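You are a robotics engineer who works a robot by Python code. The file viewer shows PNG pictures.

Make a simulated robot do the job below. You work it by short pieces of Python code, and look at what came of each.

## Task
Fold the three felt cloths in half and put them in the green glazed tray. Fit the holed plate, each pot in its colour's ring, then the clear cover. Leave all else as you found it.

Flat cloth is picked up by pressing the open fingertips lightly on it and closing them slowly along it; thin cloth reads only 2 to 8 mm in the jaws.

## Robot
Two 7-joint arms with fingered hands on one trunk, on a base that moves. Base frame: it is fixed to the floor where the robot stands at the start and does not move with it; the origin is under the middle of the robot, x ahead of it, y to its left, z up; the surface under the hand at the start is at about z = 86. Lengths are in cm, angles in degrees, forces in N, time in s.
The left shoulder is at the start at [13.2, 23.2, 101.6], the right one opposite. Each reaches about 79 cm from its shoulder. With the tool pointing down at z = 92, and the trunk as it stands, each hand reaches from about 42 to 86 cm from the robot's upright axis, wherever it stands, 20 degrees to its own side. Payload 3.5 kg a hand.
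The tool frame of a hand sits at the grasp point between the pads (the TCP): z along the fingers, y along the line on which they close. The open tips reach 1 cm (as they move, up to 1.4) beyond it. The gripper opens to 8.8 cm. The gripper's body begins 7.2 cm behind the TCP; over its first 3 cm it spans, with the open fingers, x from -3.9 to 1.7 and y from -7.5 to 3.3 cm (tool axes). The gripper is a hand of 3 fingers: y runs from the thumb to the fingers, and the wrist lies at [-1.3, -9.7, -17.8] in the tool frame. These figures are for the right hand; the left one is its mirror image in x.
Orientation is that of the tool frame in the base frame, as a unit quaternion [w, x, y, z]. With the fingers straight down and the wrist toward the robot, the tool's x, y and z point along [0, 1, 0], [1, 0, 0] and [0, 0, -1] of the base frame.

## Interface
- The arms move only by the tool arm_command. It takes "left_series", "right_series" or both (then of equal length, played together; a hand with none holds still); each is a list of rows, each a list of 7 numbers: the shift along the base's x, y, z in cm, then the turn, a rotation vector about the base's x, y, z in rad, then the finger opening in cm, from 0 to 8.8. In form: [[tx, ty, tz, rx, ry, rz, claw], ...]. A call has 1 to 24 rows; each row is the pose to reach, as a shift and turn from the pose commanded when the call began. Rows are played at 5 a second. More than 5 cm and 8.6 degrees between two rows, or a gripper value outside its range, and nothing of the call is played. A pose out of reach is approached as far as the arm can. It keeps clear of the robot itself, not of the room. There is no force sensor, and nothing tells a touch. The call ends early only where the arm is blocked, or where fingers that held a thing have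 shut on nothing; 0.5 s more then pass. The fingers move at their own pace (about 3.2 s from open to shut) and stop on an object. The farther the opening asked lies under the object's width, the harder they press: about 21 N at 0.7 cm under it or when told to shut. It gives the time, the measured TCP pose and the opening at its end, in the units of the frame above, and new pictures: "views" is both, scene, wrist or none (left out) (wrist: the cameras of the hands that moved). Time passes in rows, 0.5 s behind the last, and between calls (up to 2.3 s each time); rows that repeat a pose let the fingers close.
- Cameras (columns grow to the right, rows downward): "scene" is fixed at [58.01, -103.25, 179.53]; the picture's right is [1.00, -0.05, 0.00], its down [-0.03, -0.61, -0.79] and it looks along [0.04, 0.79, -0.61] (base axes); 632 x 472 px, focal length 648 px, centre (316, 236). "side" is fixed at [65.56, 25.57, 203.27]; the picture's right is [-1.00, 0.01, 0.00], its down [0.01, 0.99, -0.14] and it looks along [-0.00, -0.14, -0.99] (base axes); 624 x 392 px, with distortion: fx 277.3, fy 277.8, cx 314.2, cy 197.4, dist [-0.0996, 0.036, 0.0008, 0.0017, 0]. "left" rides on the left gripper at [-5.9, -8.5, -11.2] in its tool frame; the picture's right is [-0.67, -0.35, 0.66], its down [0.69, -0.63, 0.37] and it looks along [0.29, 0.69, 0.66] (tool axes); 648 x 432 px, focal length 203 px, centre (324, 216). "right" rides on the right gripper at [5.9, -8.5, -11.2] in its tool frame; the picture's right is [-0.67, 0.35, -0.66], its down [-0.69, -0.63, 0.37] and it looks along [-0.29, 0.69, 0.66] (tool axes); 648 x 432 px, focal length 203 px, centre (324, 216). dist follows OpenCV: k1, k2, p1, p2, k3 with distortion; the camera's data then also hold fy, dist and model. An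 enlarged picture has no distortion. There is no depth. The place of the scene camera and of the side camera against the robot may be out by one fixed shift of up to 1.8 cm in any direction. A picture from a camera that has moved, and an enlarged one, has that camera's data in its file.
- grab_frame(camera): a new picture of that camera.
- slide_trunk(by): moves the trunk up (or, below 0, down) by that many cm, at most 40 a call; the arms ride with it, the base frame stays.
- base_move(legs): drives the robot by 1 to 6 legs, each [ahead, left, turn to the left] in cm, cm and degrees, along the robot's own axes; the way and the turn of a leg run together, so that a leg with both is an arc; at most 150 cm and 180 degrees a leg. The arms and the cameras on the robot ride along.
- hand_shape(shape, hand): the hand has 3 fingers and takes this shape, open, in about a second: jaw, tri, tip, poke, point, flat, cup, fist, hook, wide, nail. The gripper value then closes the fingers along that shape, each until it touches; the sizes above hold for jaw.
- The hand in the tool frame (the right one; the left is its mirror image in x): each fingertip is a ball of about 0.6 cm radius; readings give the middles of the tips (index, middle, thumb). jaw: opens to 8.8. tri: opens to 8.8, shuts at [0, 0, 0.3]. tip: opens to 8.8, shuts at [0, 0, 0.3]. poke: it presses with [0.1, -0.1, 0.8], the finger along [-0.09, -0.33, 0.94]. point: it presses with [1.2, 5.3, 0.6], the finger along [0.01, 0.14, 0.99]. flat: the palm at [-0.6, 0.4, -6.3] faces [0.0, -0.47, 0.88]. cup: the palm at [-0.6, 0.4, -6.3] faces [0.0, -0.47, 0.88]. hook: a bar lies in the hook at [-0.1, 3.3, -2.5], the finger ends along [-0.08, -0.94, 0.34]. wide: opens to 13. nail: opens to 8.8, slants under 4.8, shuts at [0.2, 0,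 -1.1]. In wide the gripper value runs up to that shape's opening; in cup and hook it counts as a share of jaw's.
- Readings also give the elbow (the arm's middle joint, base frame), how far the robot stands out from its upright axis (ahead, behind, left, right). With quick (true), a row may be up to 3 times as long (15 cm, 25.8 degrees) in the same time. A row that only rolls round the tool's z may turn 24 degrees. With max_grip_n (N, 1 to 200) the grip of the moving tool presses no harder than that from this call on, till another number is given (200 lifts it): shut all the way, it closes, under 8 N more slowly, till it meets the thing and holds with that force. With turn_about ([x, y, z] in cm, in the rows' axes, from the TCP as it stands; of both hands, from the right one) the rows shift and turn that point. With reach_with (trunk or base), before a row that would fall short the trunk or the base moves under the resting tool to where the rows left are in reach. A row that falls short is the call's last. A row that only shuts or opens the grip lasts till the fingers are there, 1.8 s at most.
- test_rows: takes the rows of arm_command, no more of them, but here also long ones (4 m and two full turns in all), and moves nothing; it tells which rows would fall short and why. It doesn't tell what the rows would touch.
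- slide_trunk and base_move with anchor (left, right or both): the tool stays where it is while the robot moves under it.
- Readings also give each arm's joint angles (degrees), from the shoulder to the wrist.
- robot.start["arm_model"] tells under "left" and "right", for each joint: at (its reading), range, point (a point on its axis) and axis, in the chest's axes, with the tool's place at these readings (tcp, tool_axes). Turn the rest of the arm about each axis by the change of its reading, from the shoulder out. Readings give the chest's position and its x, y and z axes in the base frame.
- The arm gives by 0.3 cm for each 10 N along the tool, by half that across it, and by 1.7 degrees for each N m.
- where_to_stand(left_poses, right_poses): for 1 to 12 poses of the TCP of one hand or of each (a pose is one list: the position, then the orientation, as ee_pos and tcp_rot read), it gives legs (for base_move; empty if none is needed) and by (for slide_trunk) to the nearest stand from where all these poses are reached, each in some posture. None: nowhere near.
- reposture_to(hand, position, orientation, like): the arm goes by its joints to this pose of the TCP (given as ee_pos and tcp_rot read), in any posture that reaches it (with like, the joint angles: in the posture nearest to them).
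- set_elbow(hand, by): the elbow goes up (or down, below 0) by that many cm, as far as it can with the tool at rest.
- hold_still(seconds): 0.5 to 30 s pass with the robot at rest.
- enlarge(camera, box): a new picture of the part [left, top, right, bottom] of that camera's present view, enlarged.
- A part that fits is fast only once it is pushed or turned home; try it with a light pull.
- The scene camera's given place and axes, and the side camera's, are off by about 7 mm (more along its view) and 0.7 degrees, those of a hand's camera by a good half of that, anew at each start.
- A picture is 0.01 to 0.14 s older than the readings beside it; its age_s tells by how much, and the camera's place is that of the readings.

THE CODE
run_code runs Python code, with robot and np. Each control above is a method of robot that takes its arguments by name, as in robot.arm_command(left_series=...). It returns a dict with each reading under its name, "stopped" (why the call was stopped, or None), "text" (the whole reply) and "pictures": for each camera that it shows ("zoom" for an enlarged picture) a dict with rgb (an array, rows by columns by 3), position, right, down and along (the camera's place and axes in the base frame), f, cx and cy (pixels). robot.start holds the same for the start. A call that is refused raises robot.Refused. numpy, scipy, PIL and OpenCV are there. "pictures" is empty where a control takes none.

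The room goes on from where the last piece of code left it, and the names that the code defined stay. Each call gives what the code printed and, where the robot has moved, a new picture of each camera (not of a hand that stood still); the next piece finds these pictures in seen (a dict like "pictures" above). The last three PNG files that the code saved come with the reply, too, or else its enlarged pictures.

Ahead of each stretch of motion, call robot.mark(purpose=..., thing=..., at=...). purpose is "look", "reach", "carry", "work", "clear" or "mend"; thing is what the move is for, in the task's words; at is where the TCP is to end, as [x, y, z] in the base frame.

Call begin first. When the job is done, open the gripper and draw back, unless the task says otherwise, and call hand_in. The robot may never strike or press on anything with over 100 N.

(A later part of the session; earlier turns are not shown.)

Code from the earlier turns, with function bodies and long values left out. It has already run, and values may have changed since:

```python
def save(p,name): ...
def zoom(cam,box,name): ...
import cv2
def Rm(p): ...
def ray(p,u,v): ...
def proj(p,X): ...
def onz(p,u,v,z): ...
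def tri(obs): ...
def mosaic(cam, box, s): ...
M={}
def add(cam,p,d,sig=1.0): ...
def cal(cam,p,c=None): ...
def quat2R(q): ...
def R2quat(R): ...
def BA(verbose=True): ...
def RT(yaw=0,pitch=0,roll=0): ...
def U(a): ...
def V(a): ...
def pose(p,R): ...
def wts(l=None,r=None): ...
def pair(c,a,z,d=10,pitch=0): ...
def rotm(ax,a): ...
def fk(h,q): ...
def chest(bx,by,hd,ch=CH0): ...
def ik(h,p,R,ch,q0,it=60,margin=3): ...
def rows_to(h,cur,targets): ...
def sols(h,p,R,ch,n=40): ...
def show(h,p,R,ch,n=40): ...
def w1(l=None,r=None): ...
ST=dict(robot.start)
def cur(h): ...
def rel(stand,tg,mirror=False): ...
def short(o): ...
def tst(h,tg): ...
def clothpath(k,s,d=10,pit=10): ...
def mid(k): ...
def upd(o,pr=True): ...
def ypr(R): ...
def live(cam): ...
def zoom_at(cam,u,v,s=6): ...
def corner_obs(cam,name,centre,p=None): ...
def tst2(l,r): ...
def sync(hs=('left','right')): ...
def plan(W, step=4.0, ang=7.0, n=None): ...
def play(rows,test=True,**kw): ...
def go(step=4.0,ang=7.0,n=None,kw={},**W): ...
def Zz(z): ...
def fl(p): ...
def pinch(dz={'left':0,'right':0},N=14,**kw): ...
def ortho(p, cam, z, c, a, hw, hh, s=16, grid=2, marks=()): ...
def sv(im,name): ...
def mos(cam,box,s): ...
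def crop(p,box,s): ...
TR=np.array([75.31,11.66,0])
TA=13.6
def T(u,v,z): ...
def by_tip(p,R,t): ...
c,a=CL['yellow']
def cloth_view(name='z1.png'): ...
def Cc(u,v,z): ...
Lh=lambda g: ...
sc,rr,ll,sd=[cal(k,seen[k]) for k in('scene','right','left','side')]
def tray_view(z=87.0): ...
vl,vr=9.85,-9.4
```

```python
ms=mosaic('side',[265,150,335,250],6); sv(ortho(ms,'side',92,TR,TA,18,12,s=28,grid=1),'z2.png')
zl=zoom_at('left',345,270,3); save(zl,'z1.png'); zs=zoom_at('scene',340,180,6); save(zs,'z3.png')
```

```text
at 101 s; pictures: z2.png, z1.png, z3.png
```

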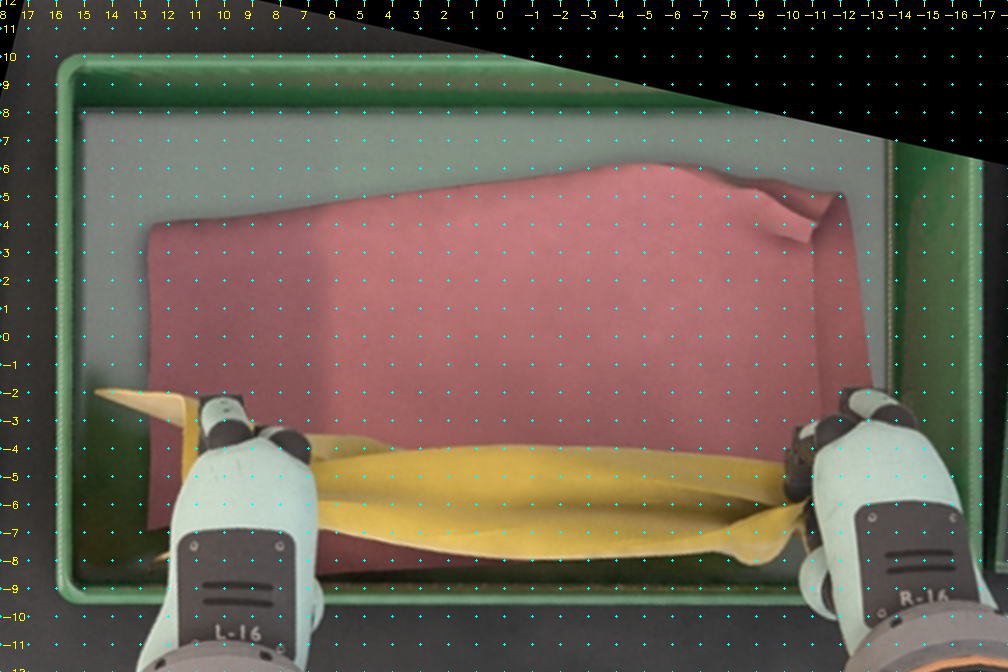

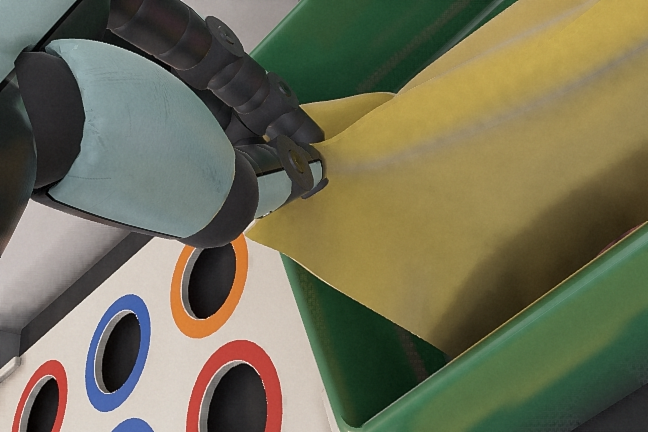

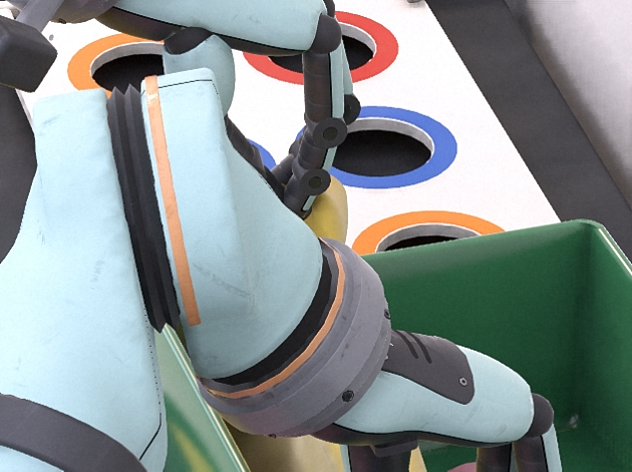

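```python
robot.mark(purpose='carry',thing='yellow felt cloth',at=fl(T(6.1,9.7,88.9)))
vl,vr=9.65,-9.4
o=go(left =[(T(-10.5,vl,102.6),RT(TA,8),0),(T(-10.3,vl,99.9),RT(TA,8),0),(T(-4.5,vl,99.6),RT(TA,11),0),(T(0.5,vl,97.6),RT(TA,14),0),(T(4.2,vl,93.7),RT(TA,15),0),(T(5.7,vl,90.7),RT(TA,14),0),(T(6.1,vl,89.1),RT(TA,13),0)],
     right=[(T(-7.1,vr,98.5),RT(TA,1),0),(T(-7.1,vr,96.5),RT(TA,0),0),(T(-4.5,vr,96.1),RT(TA,2),0),(T(-1.8,vr,94.9),RT(TA,2),0),(T(0.6,vr,92.2),RT(TA,1),0),(T(1.7,vr,89.9),RT(TA,-1),0),(T(2.1,vr,88.5),RT(TA,-3),0)],n=[3,3,3,3,3,2,2])
tray_view(87.3)
```

```text
t 105.5 stopped None base [-0.27, -0.25, 9.1] chest [7.16, 1.13, 100.86]
  left [78.98, 22.31, 89.14] ypr [13.4 13.5  0.1] g 0.04 elbow [38.9, 31.3, 99.8] q [101.3, 28.8, -52.4, 47.8, 58.9, -75.3, 67.8]
  right [79.78, 2.98, 88.76] ypr [13.2 -2.8  0.1] g 0.07 elbow [46.0, -13.4, 102.2] q [106.8, 21.5, -38.9, 27.1, 70.8, -84.2, 44.2]
   ["left joints allow a turn about the tool's z of: [40.0, -30.0]", "right joints allow a turn about the tool's z of: [10.0, -10.0]"]
    left rows 19 cmd [78.97 22.47 89.1 ] err [ 0.01 -0.16  0.04] tips [[-0.55, 0.53, 0.32], [0.88, 0.42, 0.14], [-0.05, -0.22, 0.08]]
    right rows 19 cmd [79.56  3.02 88.5 ] err [ 0.22 -0.04  0.26] tips [[0.42, 0.5, 0.34], [-0.89, 0.81, 0.33], [-0.32, -0.22, 0.0]]
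at 106 s; pictures: scene, right, left, side, z1.png, z2.png
```

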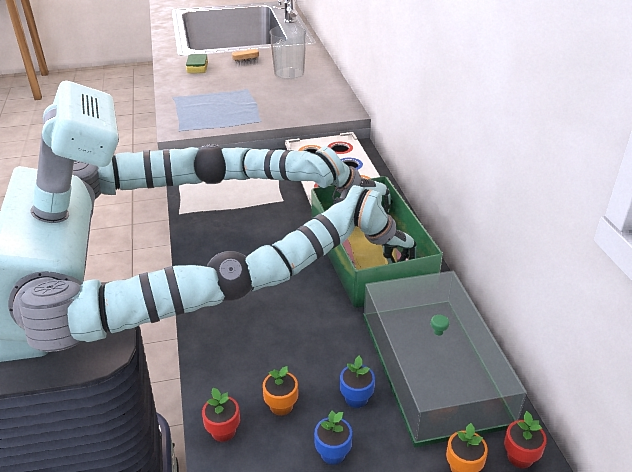

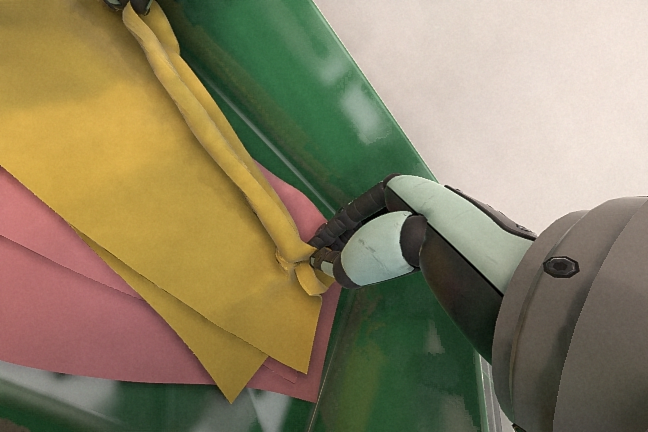

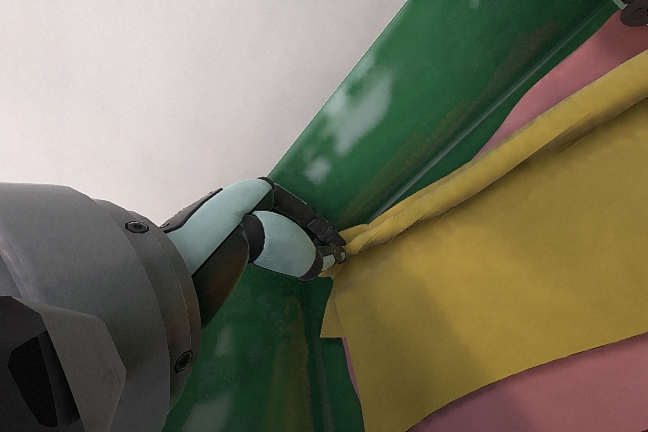

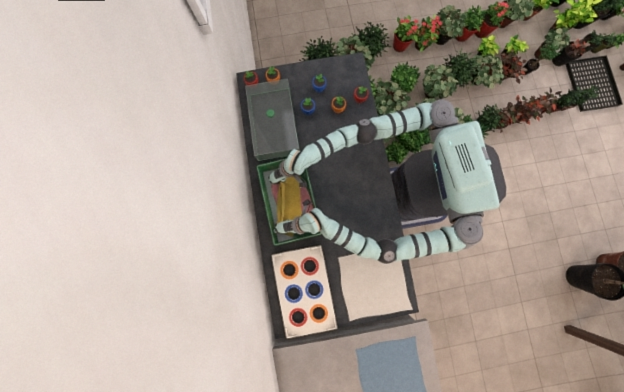

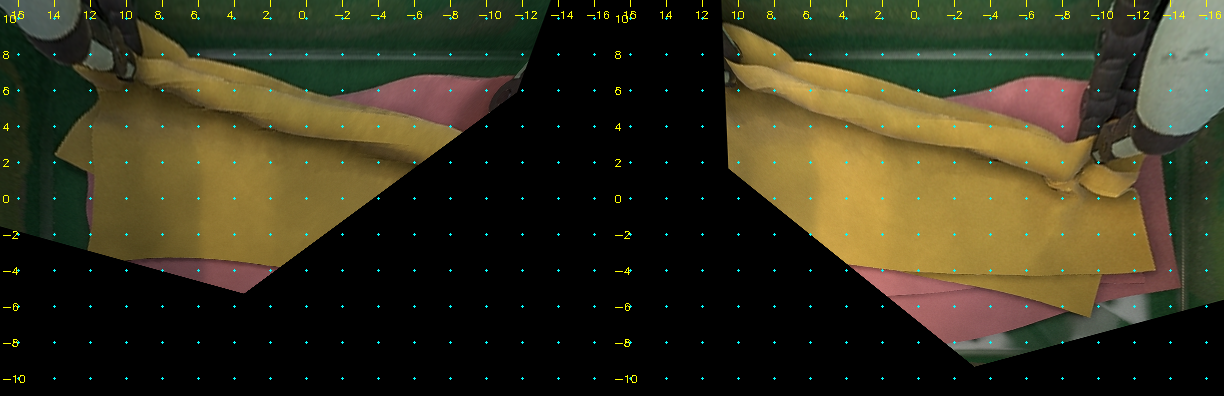

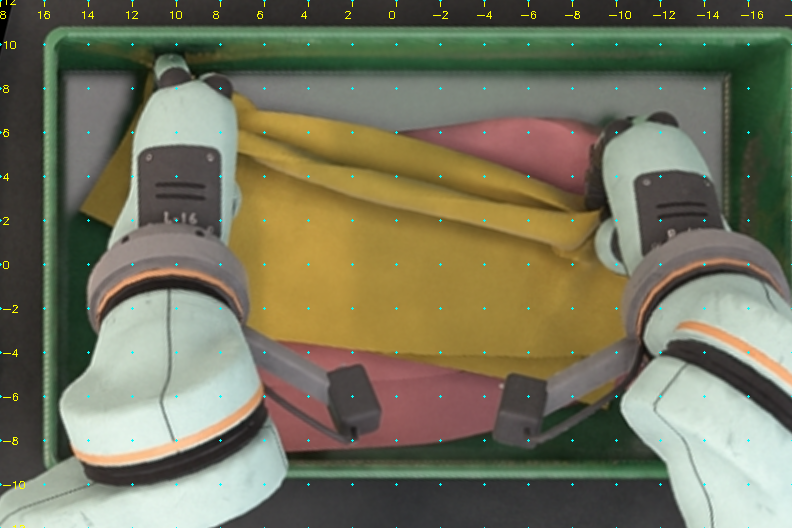

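```python
robot.mark(purpose='mend',thing='yellow felt cloth',at=fl(T(-30.5,9.65,88.3)))
Lp=lambda u,z,p,g=0,v=None:(T(u,vl if v is None else v,z),RT(TA,p),g)
Rp=lambda u,z,p,g=0,v=None:(T(u,vr if v is None else v,z),RT(TA,p),g)
o=go(left=[Lp(2,100,13),Lp(-3,109.3,15),Lp(-14.5,109,12),Lp(-21.5,102,7),Lp(-23,97.4,4),Lp(-25.5,97,3),Lp(-29,93,1),Lp(-30.5,88.3,0)],
     right=[Rp(0,97,6),Rp(-4,106.8,13),Rp(-14.5,106.5,11),Rp(-19,99,7),Rp(-21,94.6,4),Rp(-25.5,94.2,3),Rp(-28,91.5,1),Rp(-29.5,88.2,0)],n=[3,3,3,3,3,3,3,3])
c=T(-26,0,0); a=TA
if o: cloth_view(); save(zoom_at('scene',265,255,4),'z3.png')
```

```text
t 111.5 stopped None base [-0.26, -0.24, 9.1] chest [7.04, 1.3, 100.76]
  left [43.57, 13.83, 88.21] ypr [13.5  0.3 -0. ] g 0.04 elbow [34.5, 41.3, 105.9] q [108.0, 53.0, -68.2, 135.6, 111.2, -128.0, 153.2]
  right [48.84, -4.32, 88.46] ypr [13.3  0.3 -0. ] g 0.07 elbow [43.1, -35.7, 99.6] q [87.6, 62.1, -47.7, 137.3, 104.6, -124.9, 126.3]
   ["left joints allow a turn about the tool's z of: [150.0, -70.0]", "right joints allow a turn about the tool's z of: [30.0, -130.0]"]
    left rows 24 cmd [43.4  13.87 88.3 ] err [ 0.17 -0.04 -0.09] tips [[-0.62, 0.58, 0.32], [0.88, 0.42, 0.14], [-0.05, -0.22, 0.08]]
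    right rows 24 cmd [48.85 -4.41 88.2 ] err [-0.01  0.09  0.26] tips [[0.42, 0.5, 0.34], [-0.89, 0.81, 0.33], [-0.32, -0.22, 0.0]]
at 112 s; pictures: scene, right, left, side, z1.png, z3.png
```

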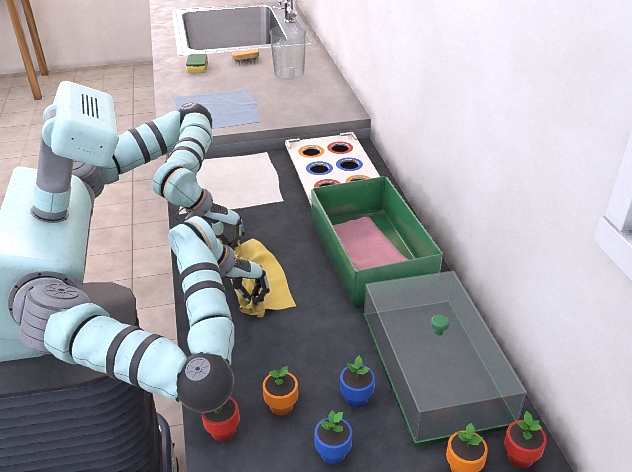

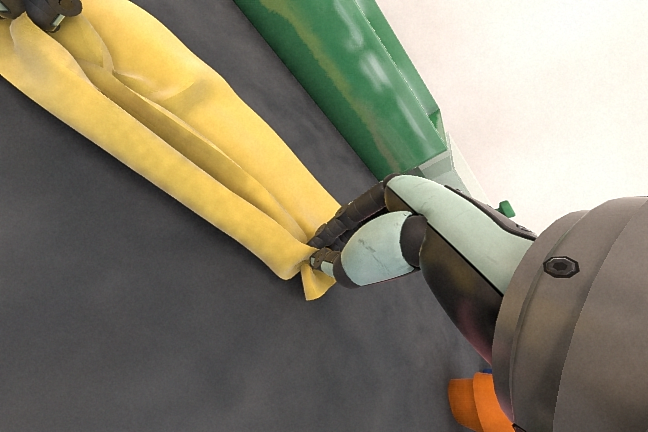

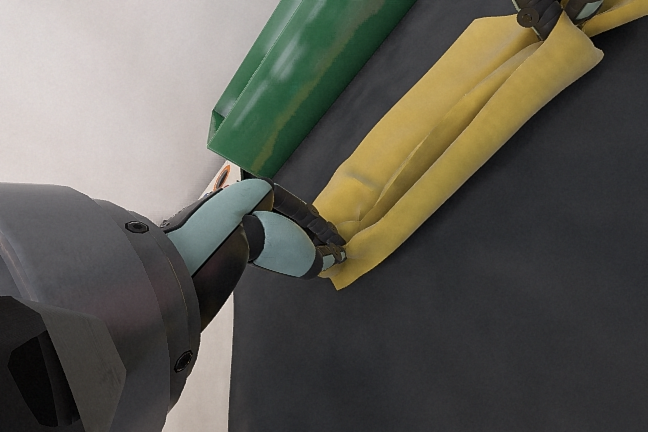

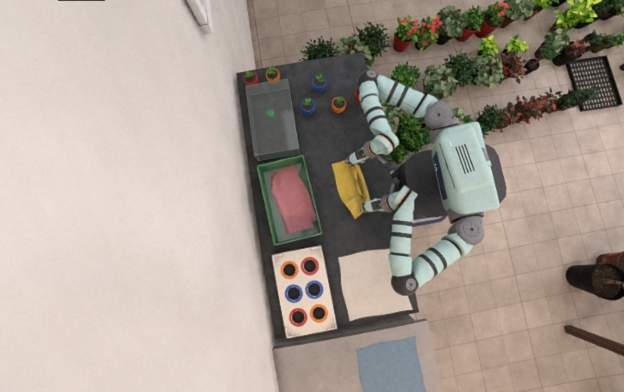

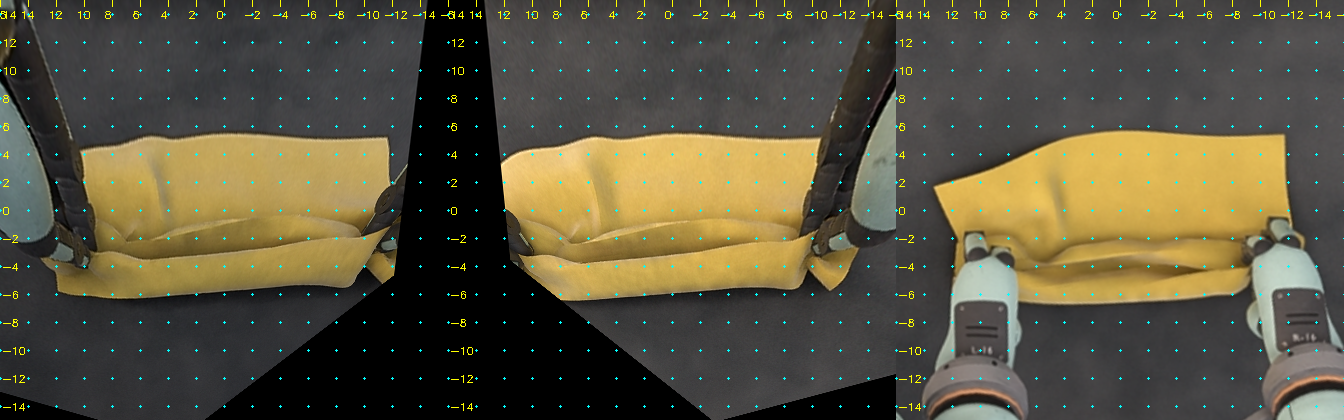

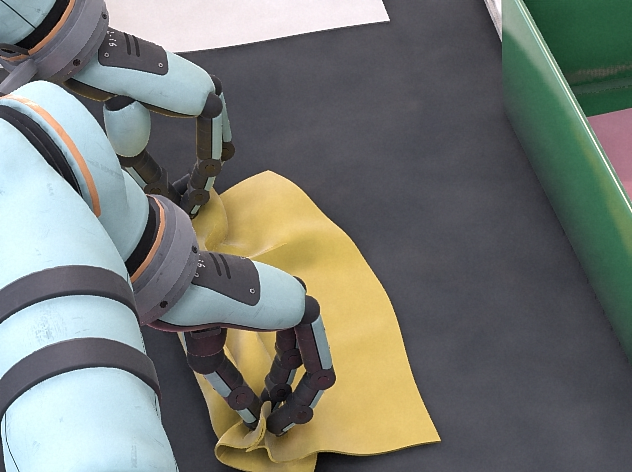

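```python
robot.mark(purpose='mend',thing='yellow felt cloth',at=fl(T(-23,10,92)))
o=go(left=[Lp(-30.3,88.8,0,2.2),Lp(-29.5,91.5,0,3.6),Lp(-26.5,93,0,4.4,10)],right=[Rp(-29.3,88.8,0,2.2),Rp(-28,91.5,0,3.6),Rp(-24.5,93,0,4.4,-9.4)],n=[4,3,2])
if o: cloth_view(); save(zoom_at('scene',265,265,4),'z3.png')
```

```text
t 115.1 stopped None base [-0.26, -0.24, 9.1] chest [7.2, 1.13, 100.81]
  left [47.41, 15.03, 92.92] ypr [13.4  0.3 -0. ] g 4.28 elbow [33.6, 42.2, 107.2] q [109.3, 55.6, -61.9, 127.1, 114.6, -127.5, 141.4]
  right [53.76, -3.29, 93.21] ypr [13.3  0.2  0.1] g 4.25 elbow [44.1, -33.8, 101.3] q [92.6, 59.3, -44.1, 124.3, 108.4, -125.6, 116.8]
   ["left joints allow a turn about the tool's z of: [130.0, -70.0]", "right joints allow a turn about the tool's z of: [90.0, -120.0]"]
    left rows 9 cmd [47.2  15.15 93.  ] err [ 0.21 -0.12 -0.08] tips [[-0.57, 2.84, 0.24], [0.9, 2.83, 0.42], [0.01, -2.8, 0.18]]
    right rows 9 cmd [53.71 -3.24 93.  ] err [ 0.05 -0.05  0.21] tips [[0.54, 2.84, 0.44], [-1.0, 2.77, 0.25], [-0.01, -2.76, 0.24]]
at 115 s; pictures: scene, right, left, side, z1.png, z3.png
```

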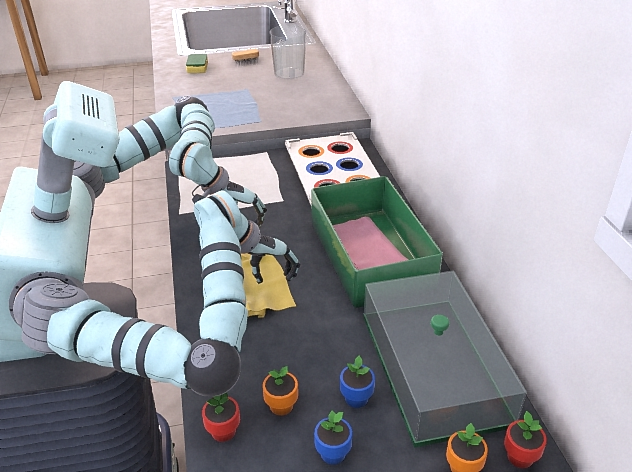

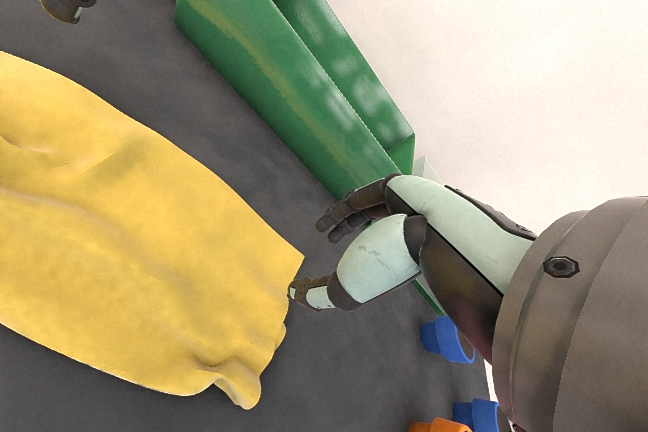

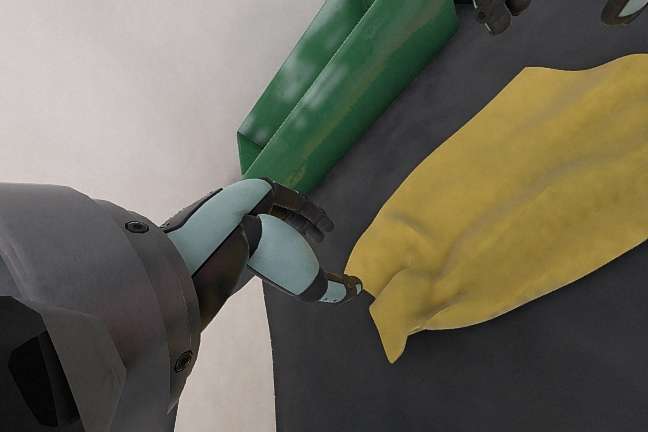

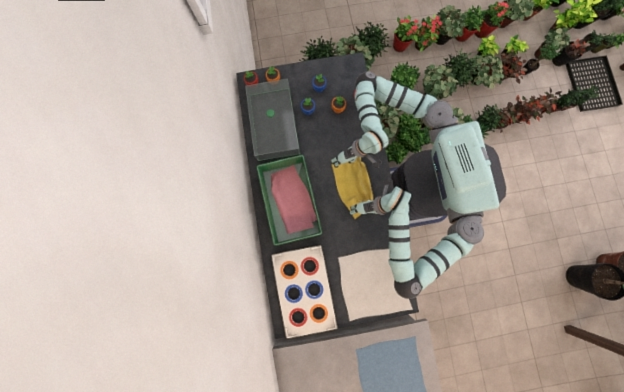

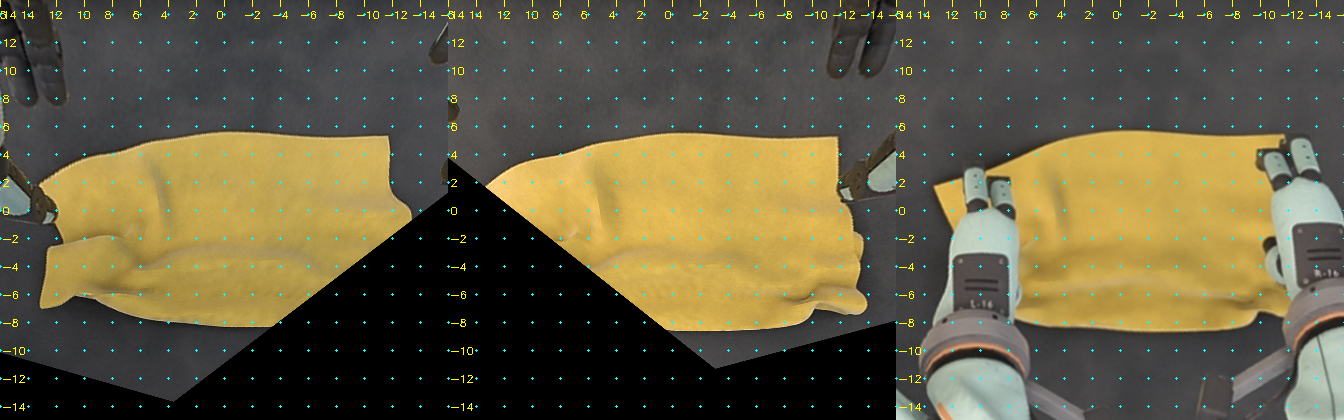

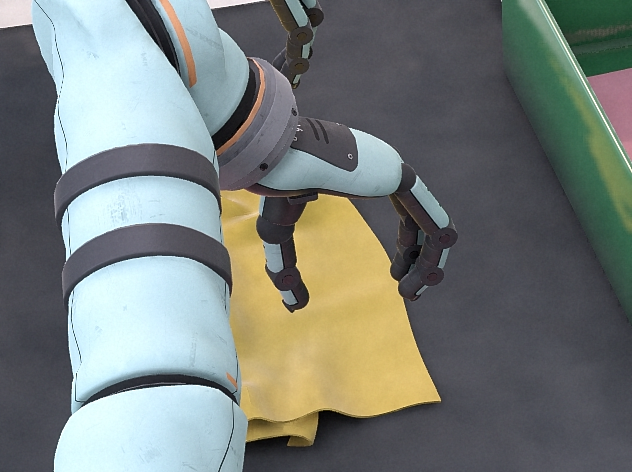

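```python
save(zoom_at('left',400,280,2.6),'z1.png'); save(zoom_at('right',70,130,2.6),'z2.png'); ms=mosaic('side',[325,150,385,225],6); sv(ortho(ms,'side',86.2,c,a,16,12,s=28,grid=1),'z3.png')
```

```text
at 115 s; pictures: z1.png, z2.png, z3.png
```

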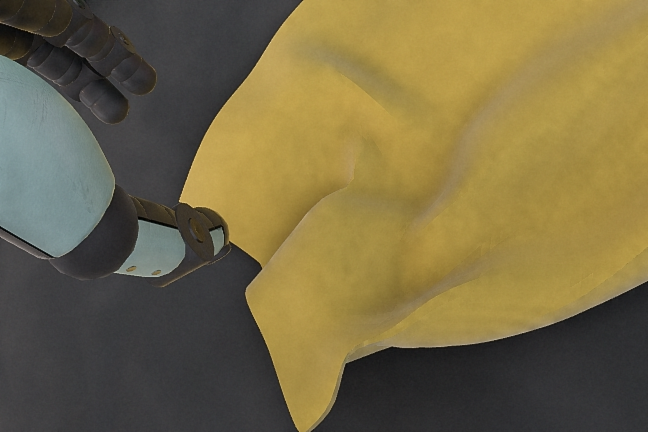

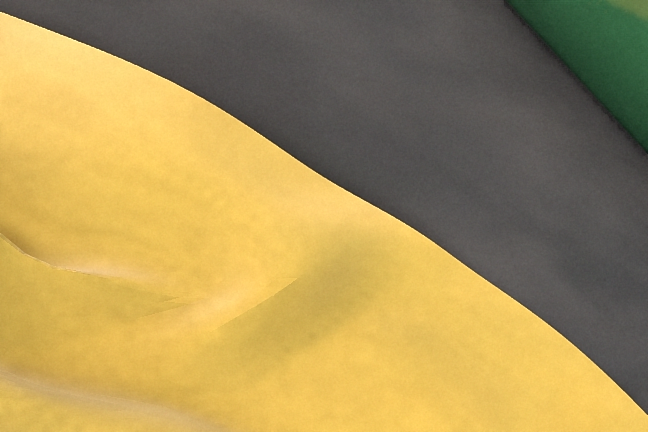

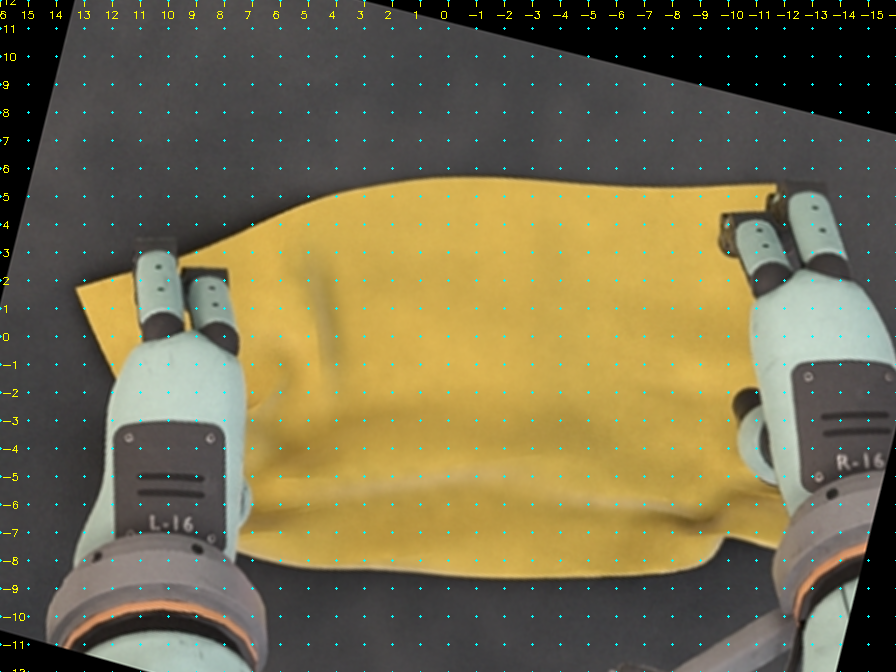

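```python
FT=np.array([0.2,2.8,0.33])
Rn=RT(TA,-17)
la,lb=by_tip(Cc(1.1,11.2,86.58),Rn,FT),by_tip(Cc(4.9,11.6,86.56),Rn,FT)
robot.mark(purpose='reach',thing='yellow felt cloth',at=fl(Cc(1.45,-8.8,87)))
o=go(left=[(la+Zz(2.2),Rn,4.4),(la,Rn,4.4)],right=[(Cc(1.45,-8.8,88.2),RT(TA,0.8),4.3),(Cc(1.45,-8.8,86.68),RT(TA,0.8),4.3)],n=[4,4])
if o and not o['stopped']:
    robot.mark(purpose='work',thing='yellow felt cloth',at=fl(Cc(3.2,-8.8,87)))
    o=go(left=[(lb,Rn,4.4),(lb,Rn,4.4)],right=[(Cc(3.2,-8.8,86.55),RT(TA,1.2),0),(Cc(3.2,-8.8,86.55),RT(TA,1.2),0)],n=[15,2],kw=dict(test=False))
cloth_view(); save(zoom_at('scene',270,270,4),'z3.png')
```

```text
t 116.9 stopped stopped in row 3 (right hand): the arm was blocked; the commanded pose is now the measured one base [-0.26, -0.25, 9.1] chest [7.17, 1.14, 100.83]
  left [46.69, 15.39, 91.76] ypr [13.4 -8.3  0. ] g 4.32 elbow [33.3, 42.7, 106.7] q [107.8, 56.4, -61.4, 123.6, 119.8, -124.3, 136.3]
  right [53.66, -3.05, 91.54] ypr [13.4  0.9 -0.2] g 4.28 elbow [43.9, -34.1, 101.3] q [92.4, 60.1, -47.8, 125.8, 103.8, -121.6, 116.5]
   ["left joints allow a turn about the tool's z of: [130.0, -70.0]", "right joints allow a turn about the tool's z of: [90.0, -120.0]", 'stopped in row 3 (right hand): the arm was blocked; the commanded pose is now the measured one']
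    left rows 8 cmd [46.01 15.89 87.71] err [ 0.68 -0.5   4.05] tips [[-0.57, 2.84, 0.24], [0.9, 2.83, 0.42], [0.01, -2.8, 0.18]]
    right rows 8 cmd [53.52 -2.67 86.68] err [ 0.14 -0.38  4.86] tips [[0.54, 2.84, 0.44], [-1.07, 2.64, 0.32], [-0.01, -2.76, 0.24]]
at 117 s; pictures: scene, right, left, side, z1.png, z3.png
```

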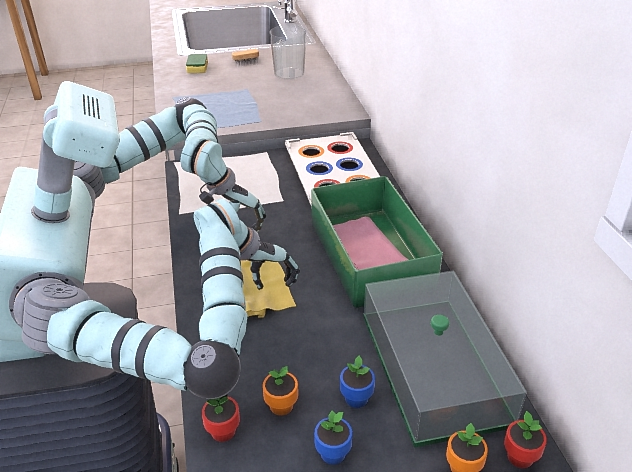

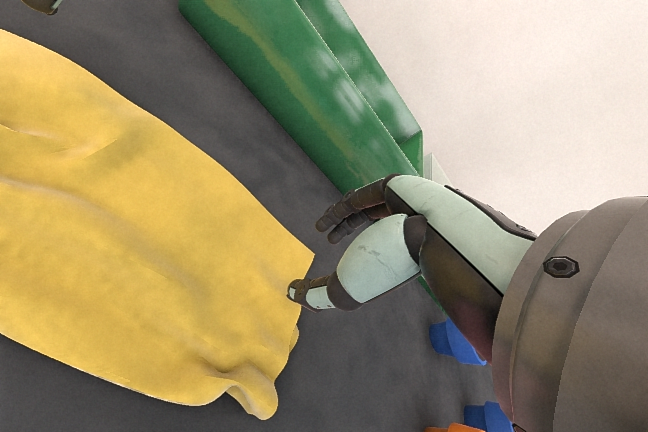

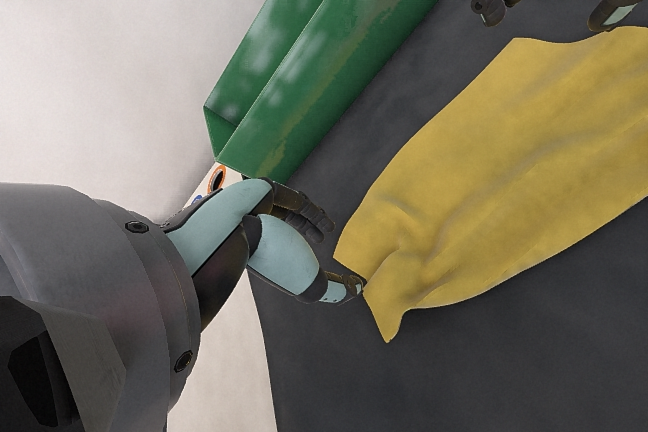

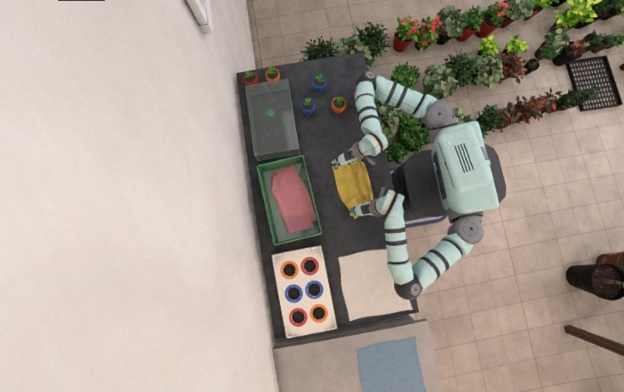

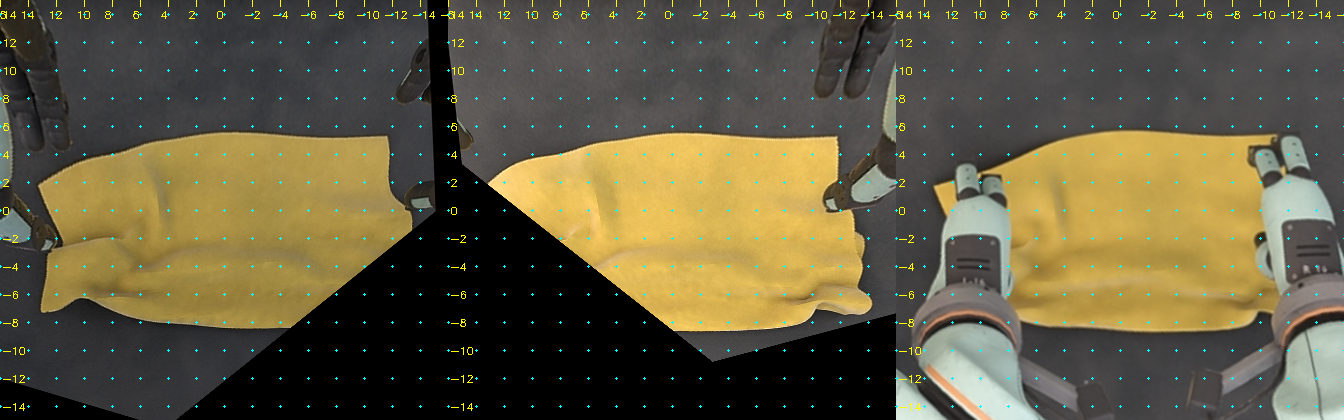

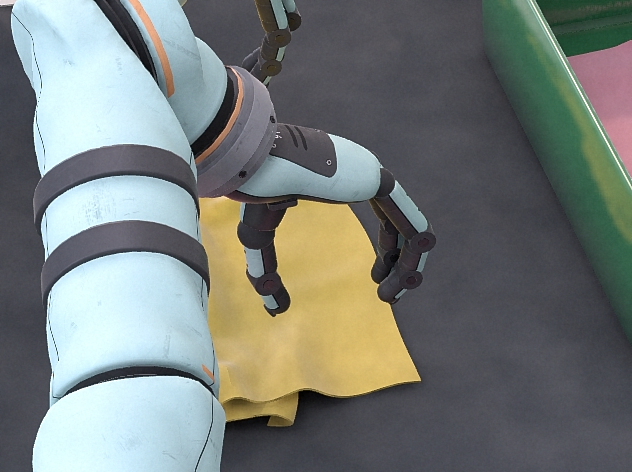

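```python
z=zoom_at('scene',218,395,5); save(z,'z1.png')
zc=cal('scene',z); C=cal('scene',M['scene'])
H,W=z['rgb'].shape[:2]; uu,vv=np.meshgrid(np.arange(W)+.5,np.arange(H)+.5)
mx=((uu-z['cx'])/z['f']*M['scene']['f']+M['scene']['cx']-.5).astype(np.float32); my=((vv-z['cy'])/z['f']*M['scene']['f']+M['scene']['cy']-.5).astype(np.float32)
sv(cv2.remap(M['scene']['rgb'],mx,my,cv2.INTER_CUBIC),'z2.png')
Rr=cal('right',M['right']); S=cal('side',M['side'])
print('leaf tips',tri([(C,596,707),(Rr,827,301)]),tri([(C,382,740),(Rr,702,397)]),tri([(C,931,908),(S,181,73)]))
```

```text
leaf tips (array([ 68.29, -27.44,  95.08]), array([0.01, 0.01])) (array([ 56.08, -28.61,  94.43]), array([0., 0.])) (array([ 83.2 , -43.83,  97.37]), array([0.04, 0.04]))
at 117 s; pictures: z1.png, z2.png
```

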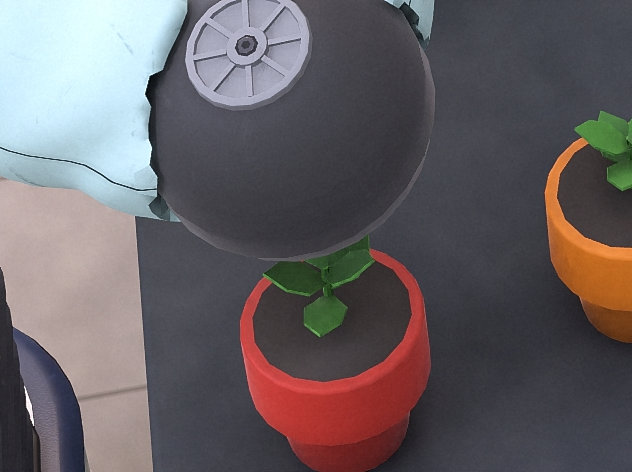

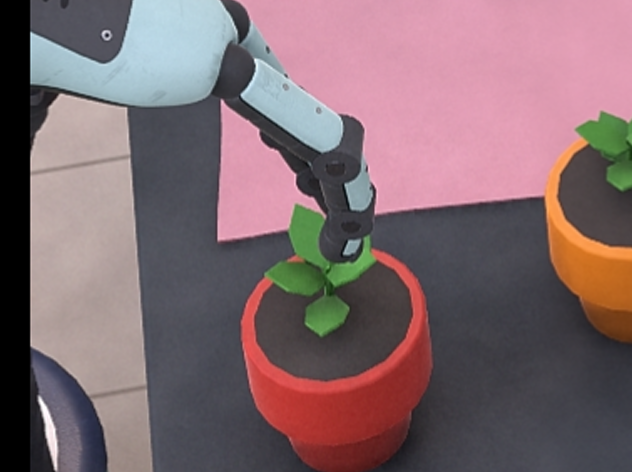

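```python
robot.mark(purpose='mend',thing='yellow felt cloth',at=fl(Cc(1.45,-8.8,87)))
o=upd(robot.set_elbow(hand='right',by=10)); sync(['right'])
robot.mark(purpose='reach',thing='yellow felt cloth',at=fl(Cc(1.45,-8.8,87)))
la,lb=by_tip(Cc(1.1,11.2,86.5),Rn,FT),by_tip(Cc(4.9,11.6,86.48),Rn,FT)
if ST['right_elbow'][2]>107:
    o=go(left=[(la+Zz(1.8),Rn,4.4),(la,Rn,4.4)],right=[(Cc(1.45,-8.8,88.2),RT(TA,0.8),4.3),(Cc(1.45,-8.8,86.85),RT(TA,0.8),4.3)],n=[3,4])
```

```text
t 118.1 stopped None base [-0.26, -0.24, 9.1] chest [7.12, 1.12, 100.93]
  left [46.72, 15.39, 91.7] ypr [13.4 -8.4  0.1] g 4.32 elbow [33.3, 42.7, 106.7] q [107.4, 56.3, -61.4, 123.5, 119.4, -124.2, 136.2]
  right [53.61, -3.04, 91.53] ypr [13.4  0.9 -0.2] g 4.28 elbow [41.6, -35.2, 111.0] q [116.9, 69.3, -78.7, 126.6, 98.1, -94.4, 111.7]
t 119.9 stopped None base [-0.26, -0.24, 9.1] chest [7.04, 1.11, 100.8]
  left [46.15, 15.92, 87.94] ypr [ 13.5 -16.8  -0.1] g 4.28 elbow [33.3, 43.4, 103.9] q [101.9, 56.2, -61.5, 120.8, 120.0, -120.5, 131.0]
  right [53.55, -2.65, 87.14] ypr [13.4  0.7 -0.2] g 4.28 elbow [42.6, -34.6, 108.8] q [112.5, 67.1, -81.6, 127.7, 90.1, -91.9, 114.5]
   ["left joints allow a turn about the tool's z of: [120.0, -70.0]", "right joints allow a turn about the tool's z of: [90.0, -130.0]"]
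    left rows 7 cmd [46.01 15.89 87.63] err [0.14 0.03 0.31] tips [[-0.55, 2.75, 0.23], [0.8, 2.74, 0.34], [0.01, -2.8, 0.18]]
    right rows 7 cmd [53.52 -2.67 86.85] err [0.03 0.02 0.29] tips [[0.54, 2.84, 0.44], [-1.07, 2.64, 0.32], [-0.06, -2.73, 0.21]]
at 120 s; pictures: scene, right, left, side
```

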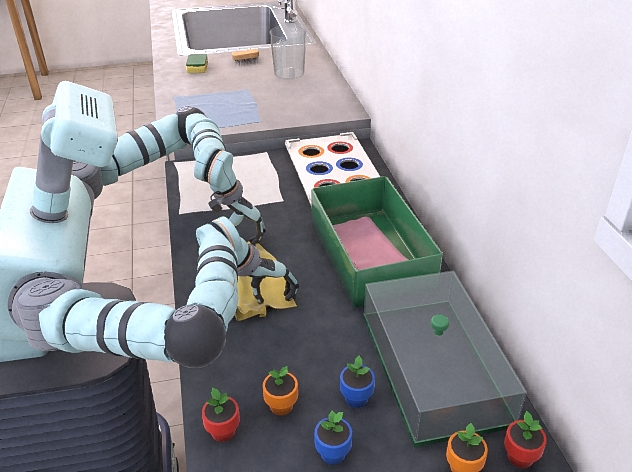

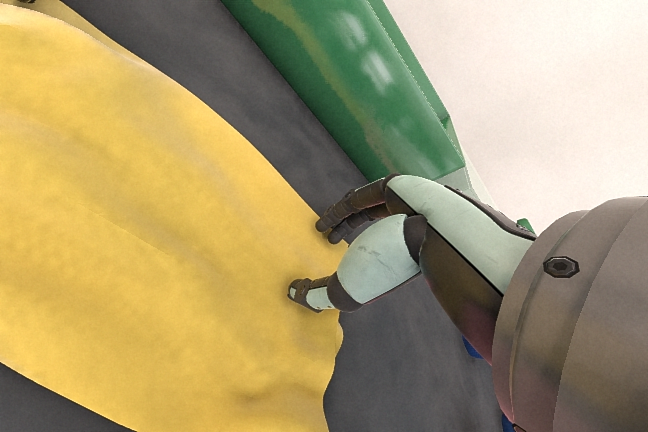

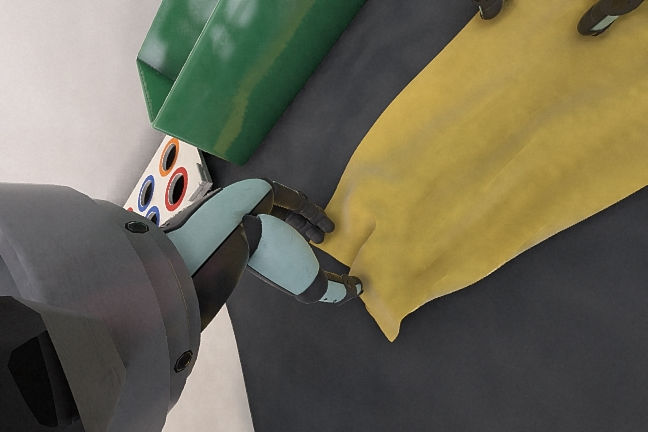

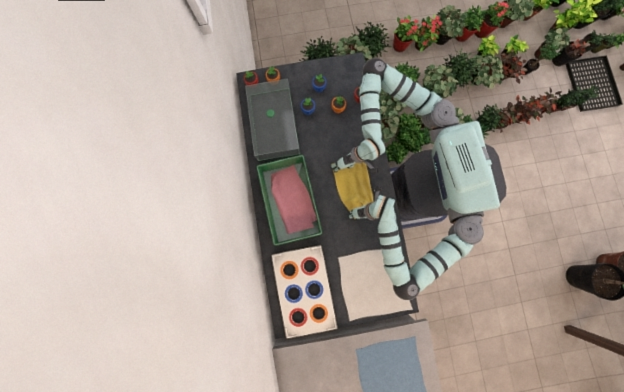

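```python
robot.mark(purpose='work',thing='yellow felt cloth',at=fl(Cc(3.2,-8.8,87)))
lm=la+(lb-la)*0.15
o=go(left=[(lm+Zz(0.05),Rn,4.4),(lb+Zz(0.1),Rn,4.4),(lb+Zz(0.1),Rn,4.4)],right=[(Cc(1.55,-8.8,86.8),RT(TA,2.2),4.1),(Cc(3.0,-8.8,86.65),RT(TA,2.0),0),(Cc(3.0,-8.8,86.65),RT(TA,2.0),0)],n=[2,14,2],kw=dict(test=False))
cloth_view(); save(zoom_at('scene',270,270,4),'z3.png')
```

```text
t 125.0 stopped None base [-0.26, -0.24, 9.1] chest [6.85, 1.09, 100.91]
  left [49.53, 17.13, 87.91] ypr [ 13.4 -17.   -0.1] g 4.46 elbow [33.5, 43.2, 102.6] q [99.0, 54.6, -59.0, 112.9, 117.3, -120.9, 123.3]
  right [54.89, -2.34, 87.06] ypr [13.6  1.8 -0.1] g 0.0 elbow [42.9, -34.4, 108.4] q [111.1, 66.3, -81.4, 125.1, 87.7, -90.4, 112.3]
   ["left joints allow a turn about the tool's z of: [120.0, -70.0]", "right joints allow a turn about the tool's z of: [70.0, -140.0]"]
    left rows 18 cmd [49.61 17.17 87.71] err [-0.08 -0.04  0.2 ] tips [[-0.5, 2.93, 0.43], [0.94, 2.86, 0.31], [0.02, -2.94, 0.28]]
    right rows 18 cmd [55.02 -2.3  86.65] err [-0.13 -0.04  0.41] tips [[0.47, -0.42, 0.1], [-0.91, -0.29, 0.19], [-0.02, -1.44, 0.27]]
at 125 s; pictures: scene, right, left, side, z1.png, z3.png
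```

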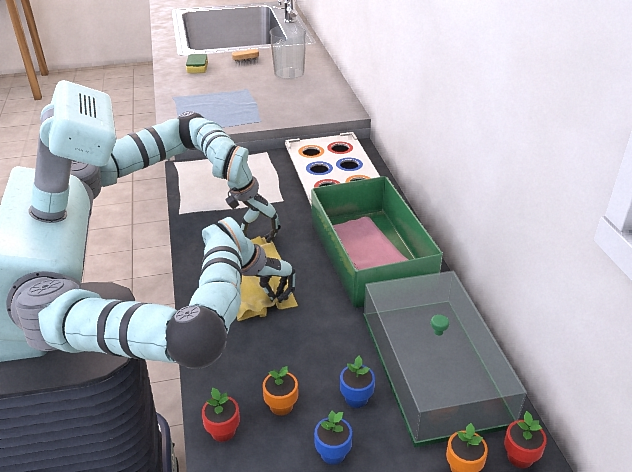

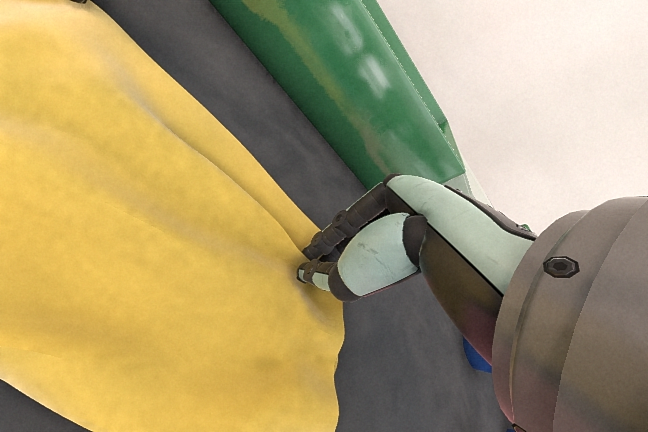

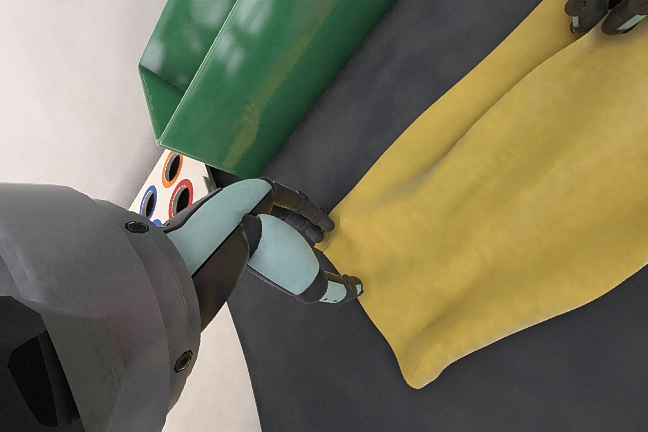

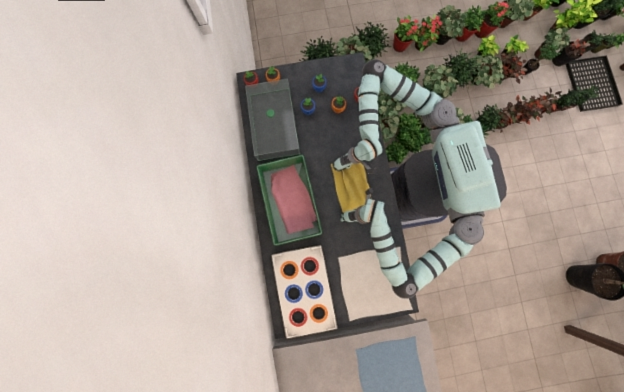

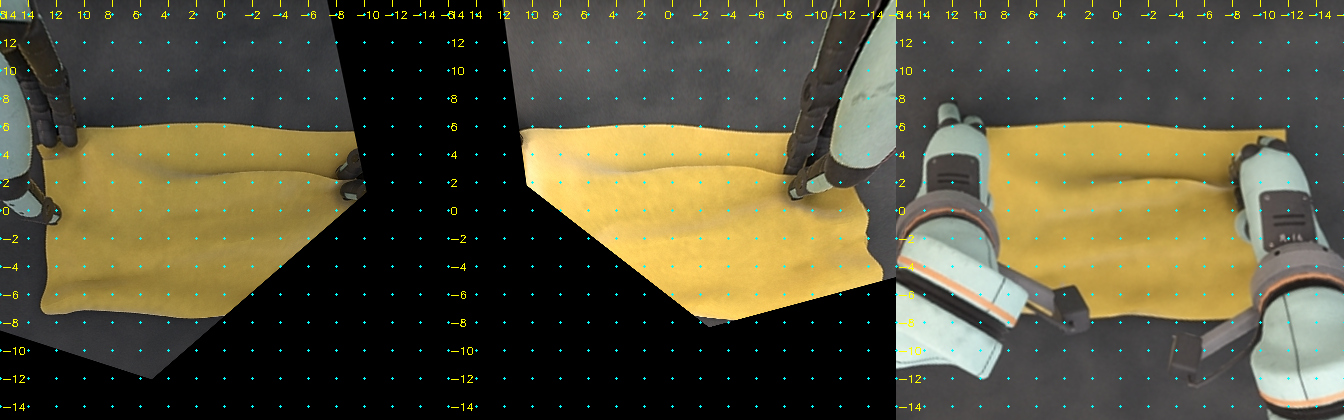

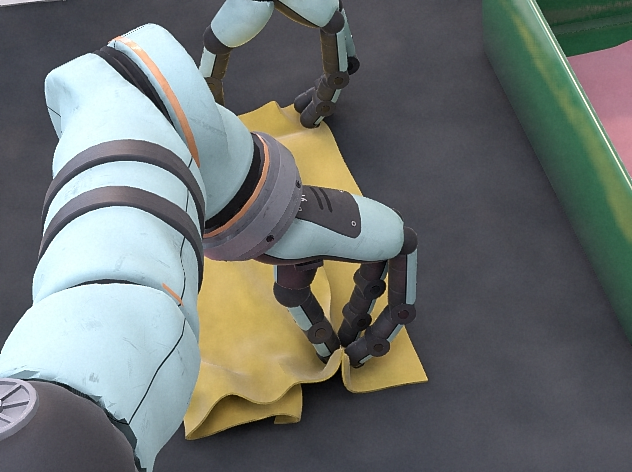

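```python
robot.mark(purpose='reach',thing='yellow felt cloth',at=fl(Cc(1.7,10.4,87)))
o=go(left=[(Cc(2.0,11.0,89.0),RT(TA,-9),4.7),(Cc(1.7,10.3,88.2),RT(TA,0.8),4.8),(Cc(1.7,10.3,86.78),RT(TA,0.8),4.8)],n=[2,3,4])
save(zoom_at('left',335,255,3),'z2.png'); save(zoom_at('scene',265,245,6),'z3.png'); cloth_view()
```

```text
t 127.1 stopped None base [-0.26, -0.24, 9.1] chest [6.92, 1.09, 100.84]
  left [49.23, 15.94, 87.09] ypr [13.5  0.4  0. ] g 4.82 elbow [33.8, 42.9, 102.0] q [98.7, 53.9, -63.0, 126.0, 100.5, -123.3, 136.2]
  right [54.88, -2.35, 87.08] ypr [13.6  1.8 -0.1] g 0.0 elbow [42.9, -34.4, 108.4] q [111.4, 66.3, -81.3, 125.3, 87.8, -90.6, 112.5]
   ["left joints allow a turn about the tool's z of: [150.0, -80.0]"]
    left rows 9 cmd [49.27 15.96 86.78] err [-0.04 -0.02  0.31] tips [[-0.41, 2.98, 0.42], [0.89, 2.98, 0.29], [0.03, -2.9, 0.18]]
at 127 s; pictures: scene, left, side, z2.png, z3.png, z1.png
```

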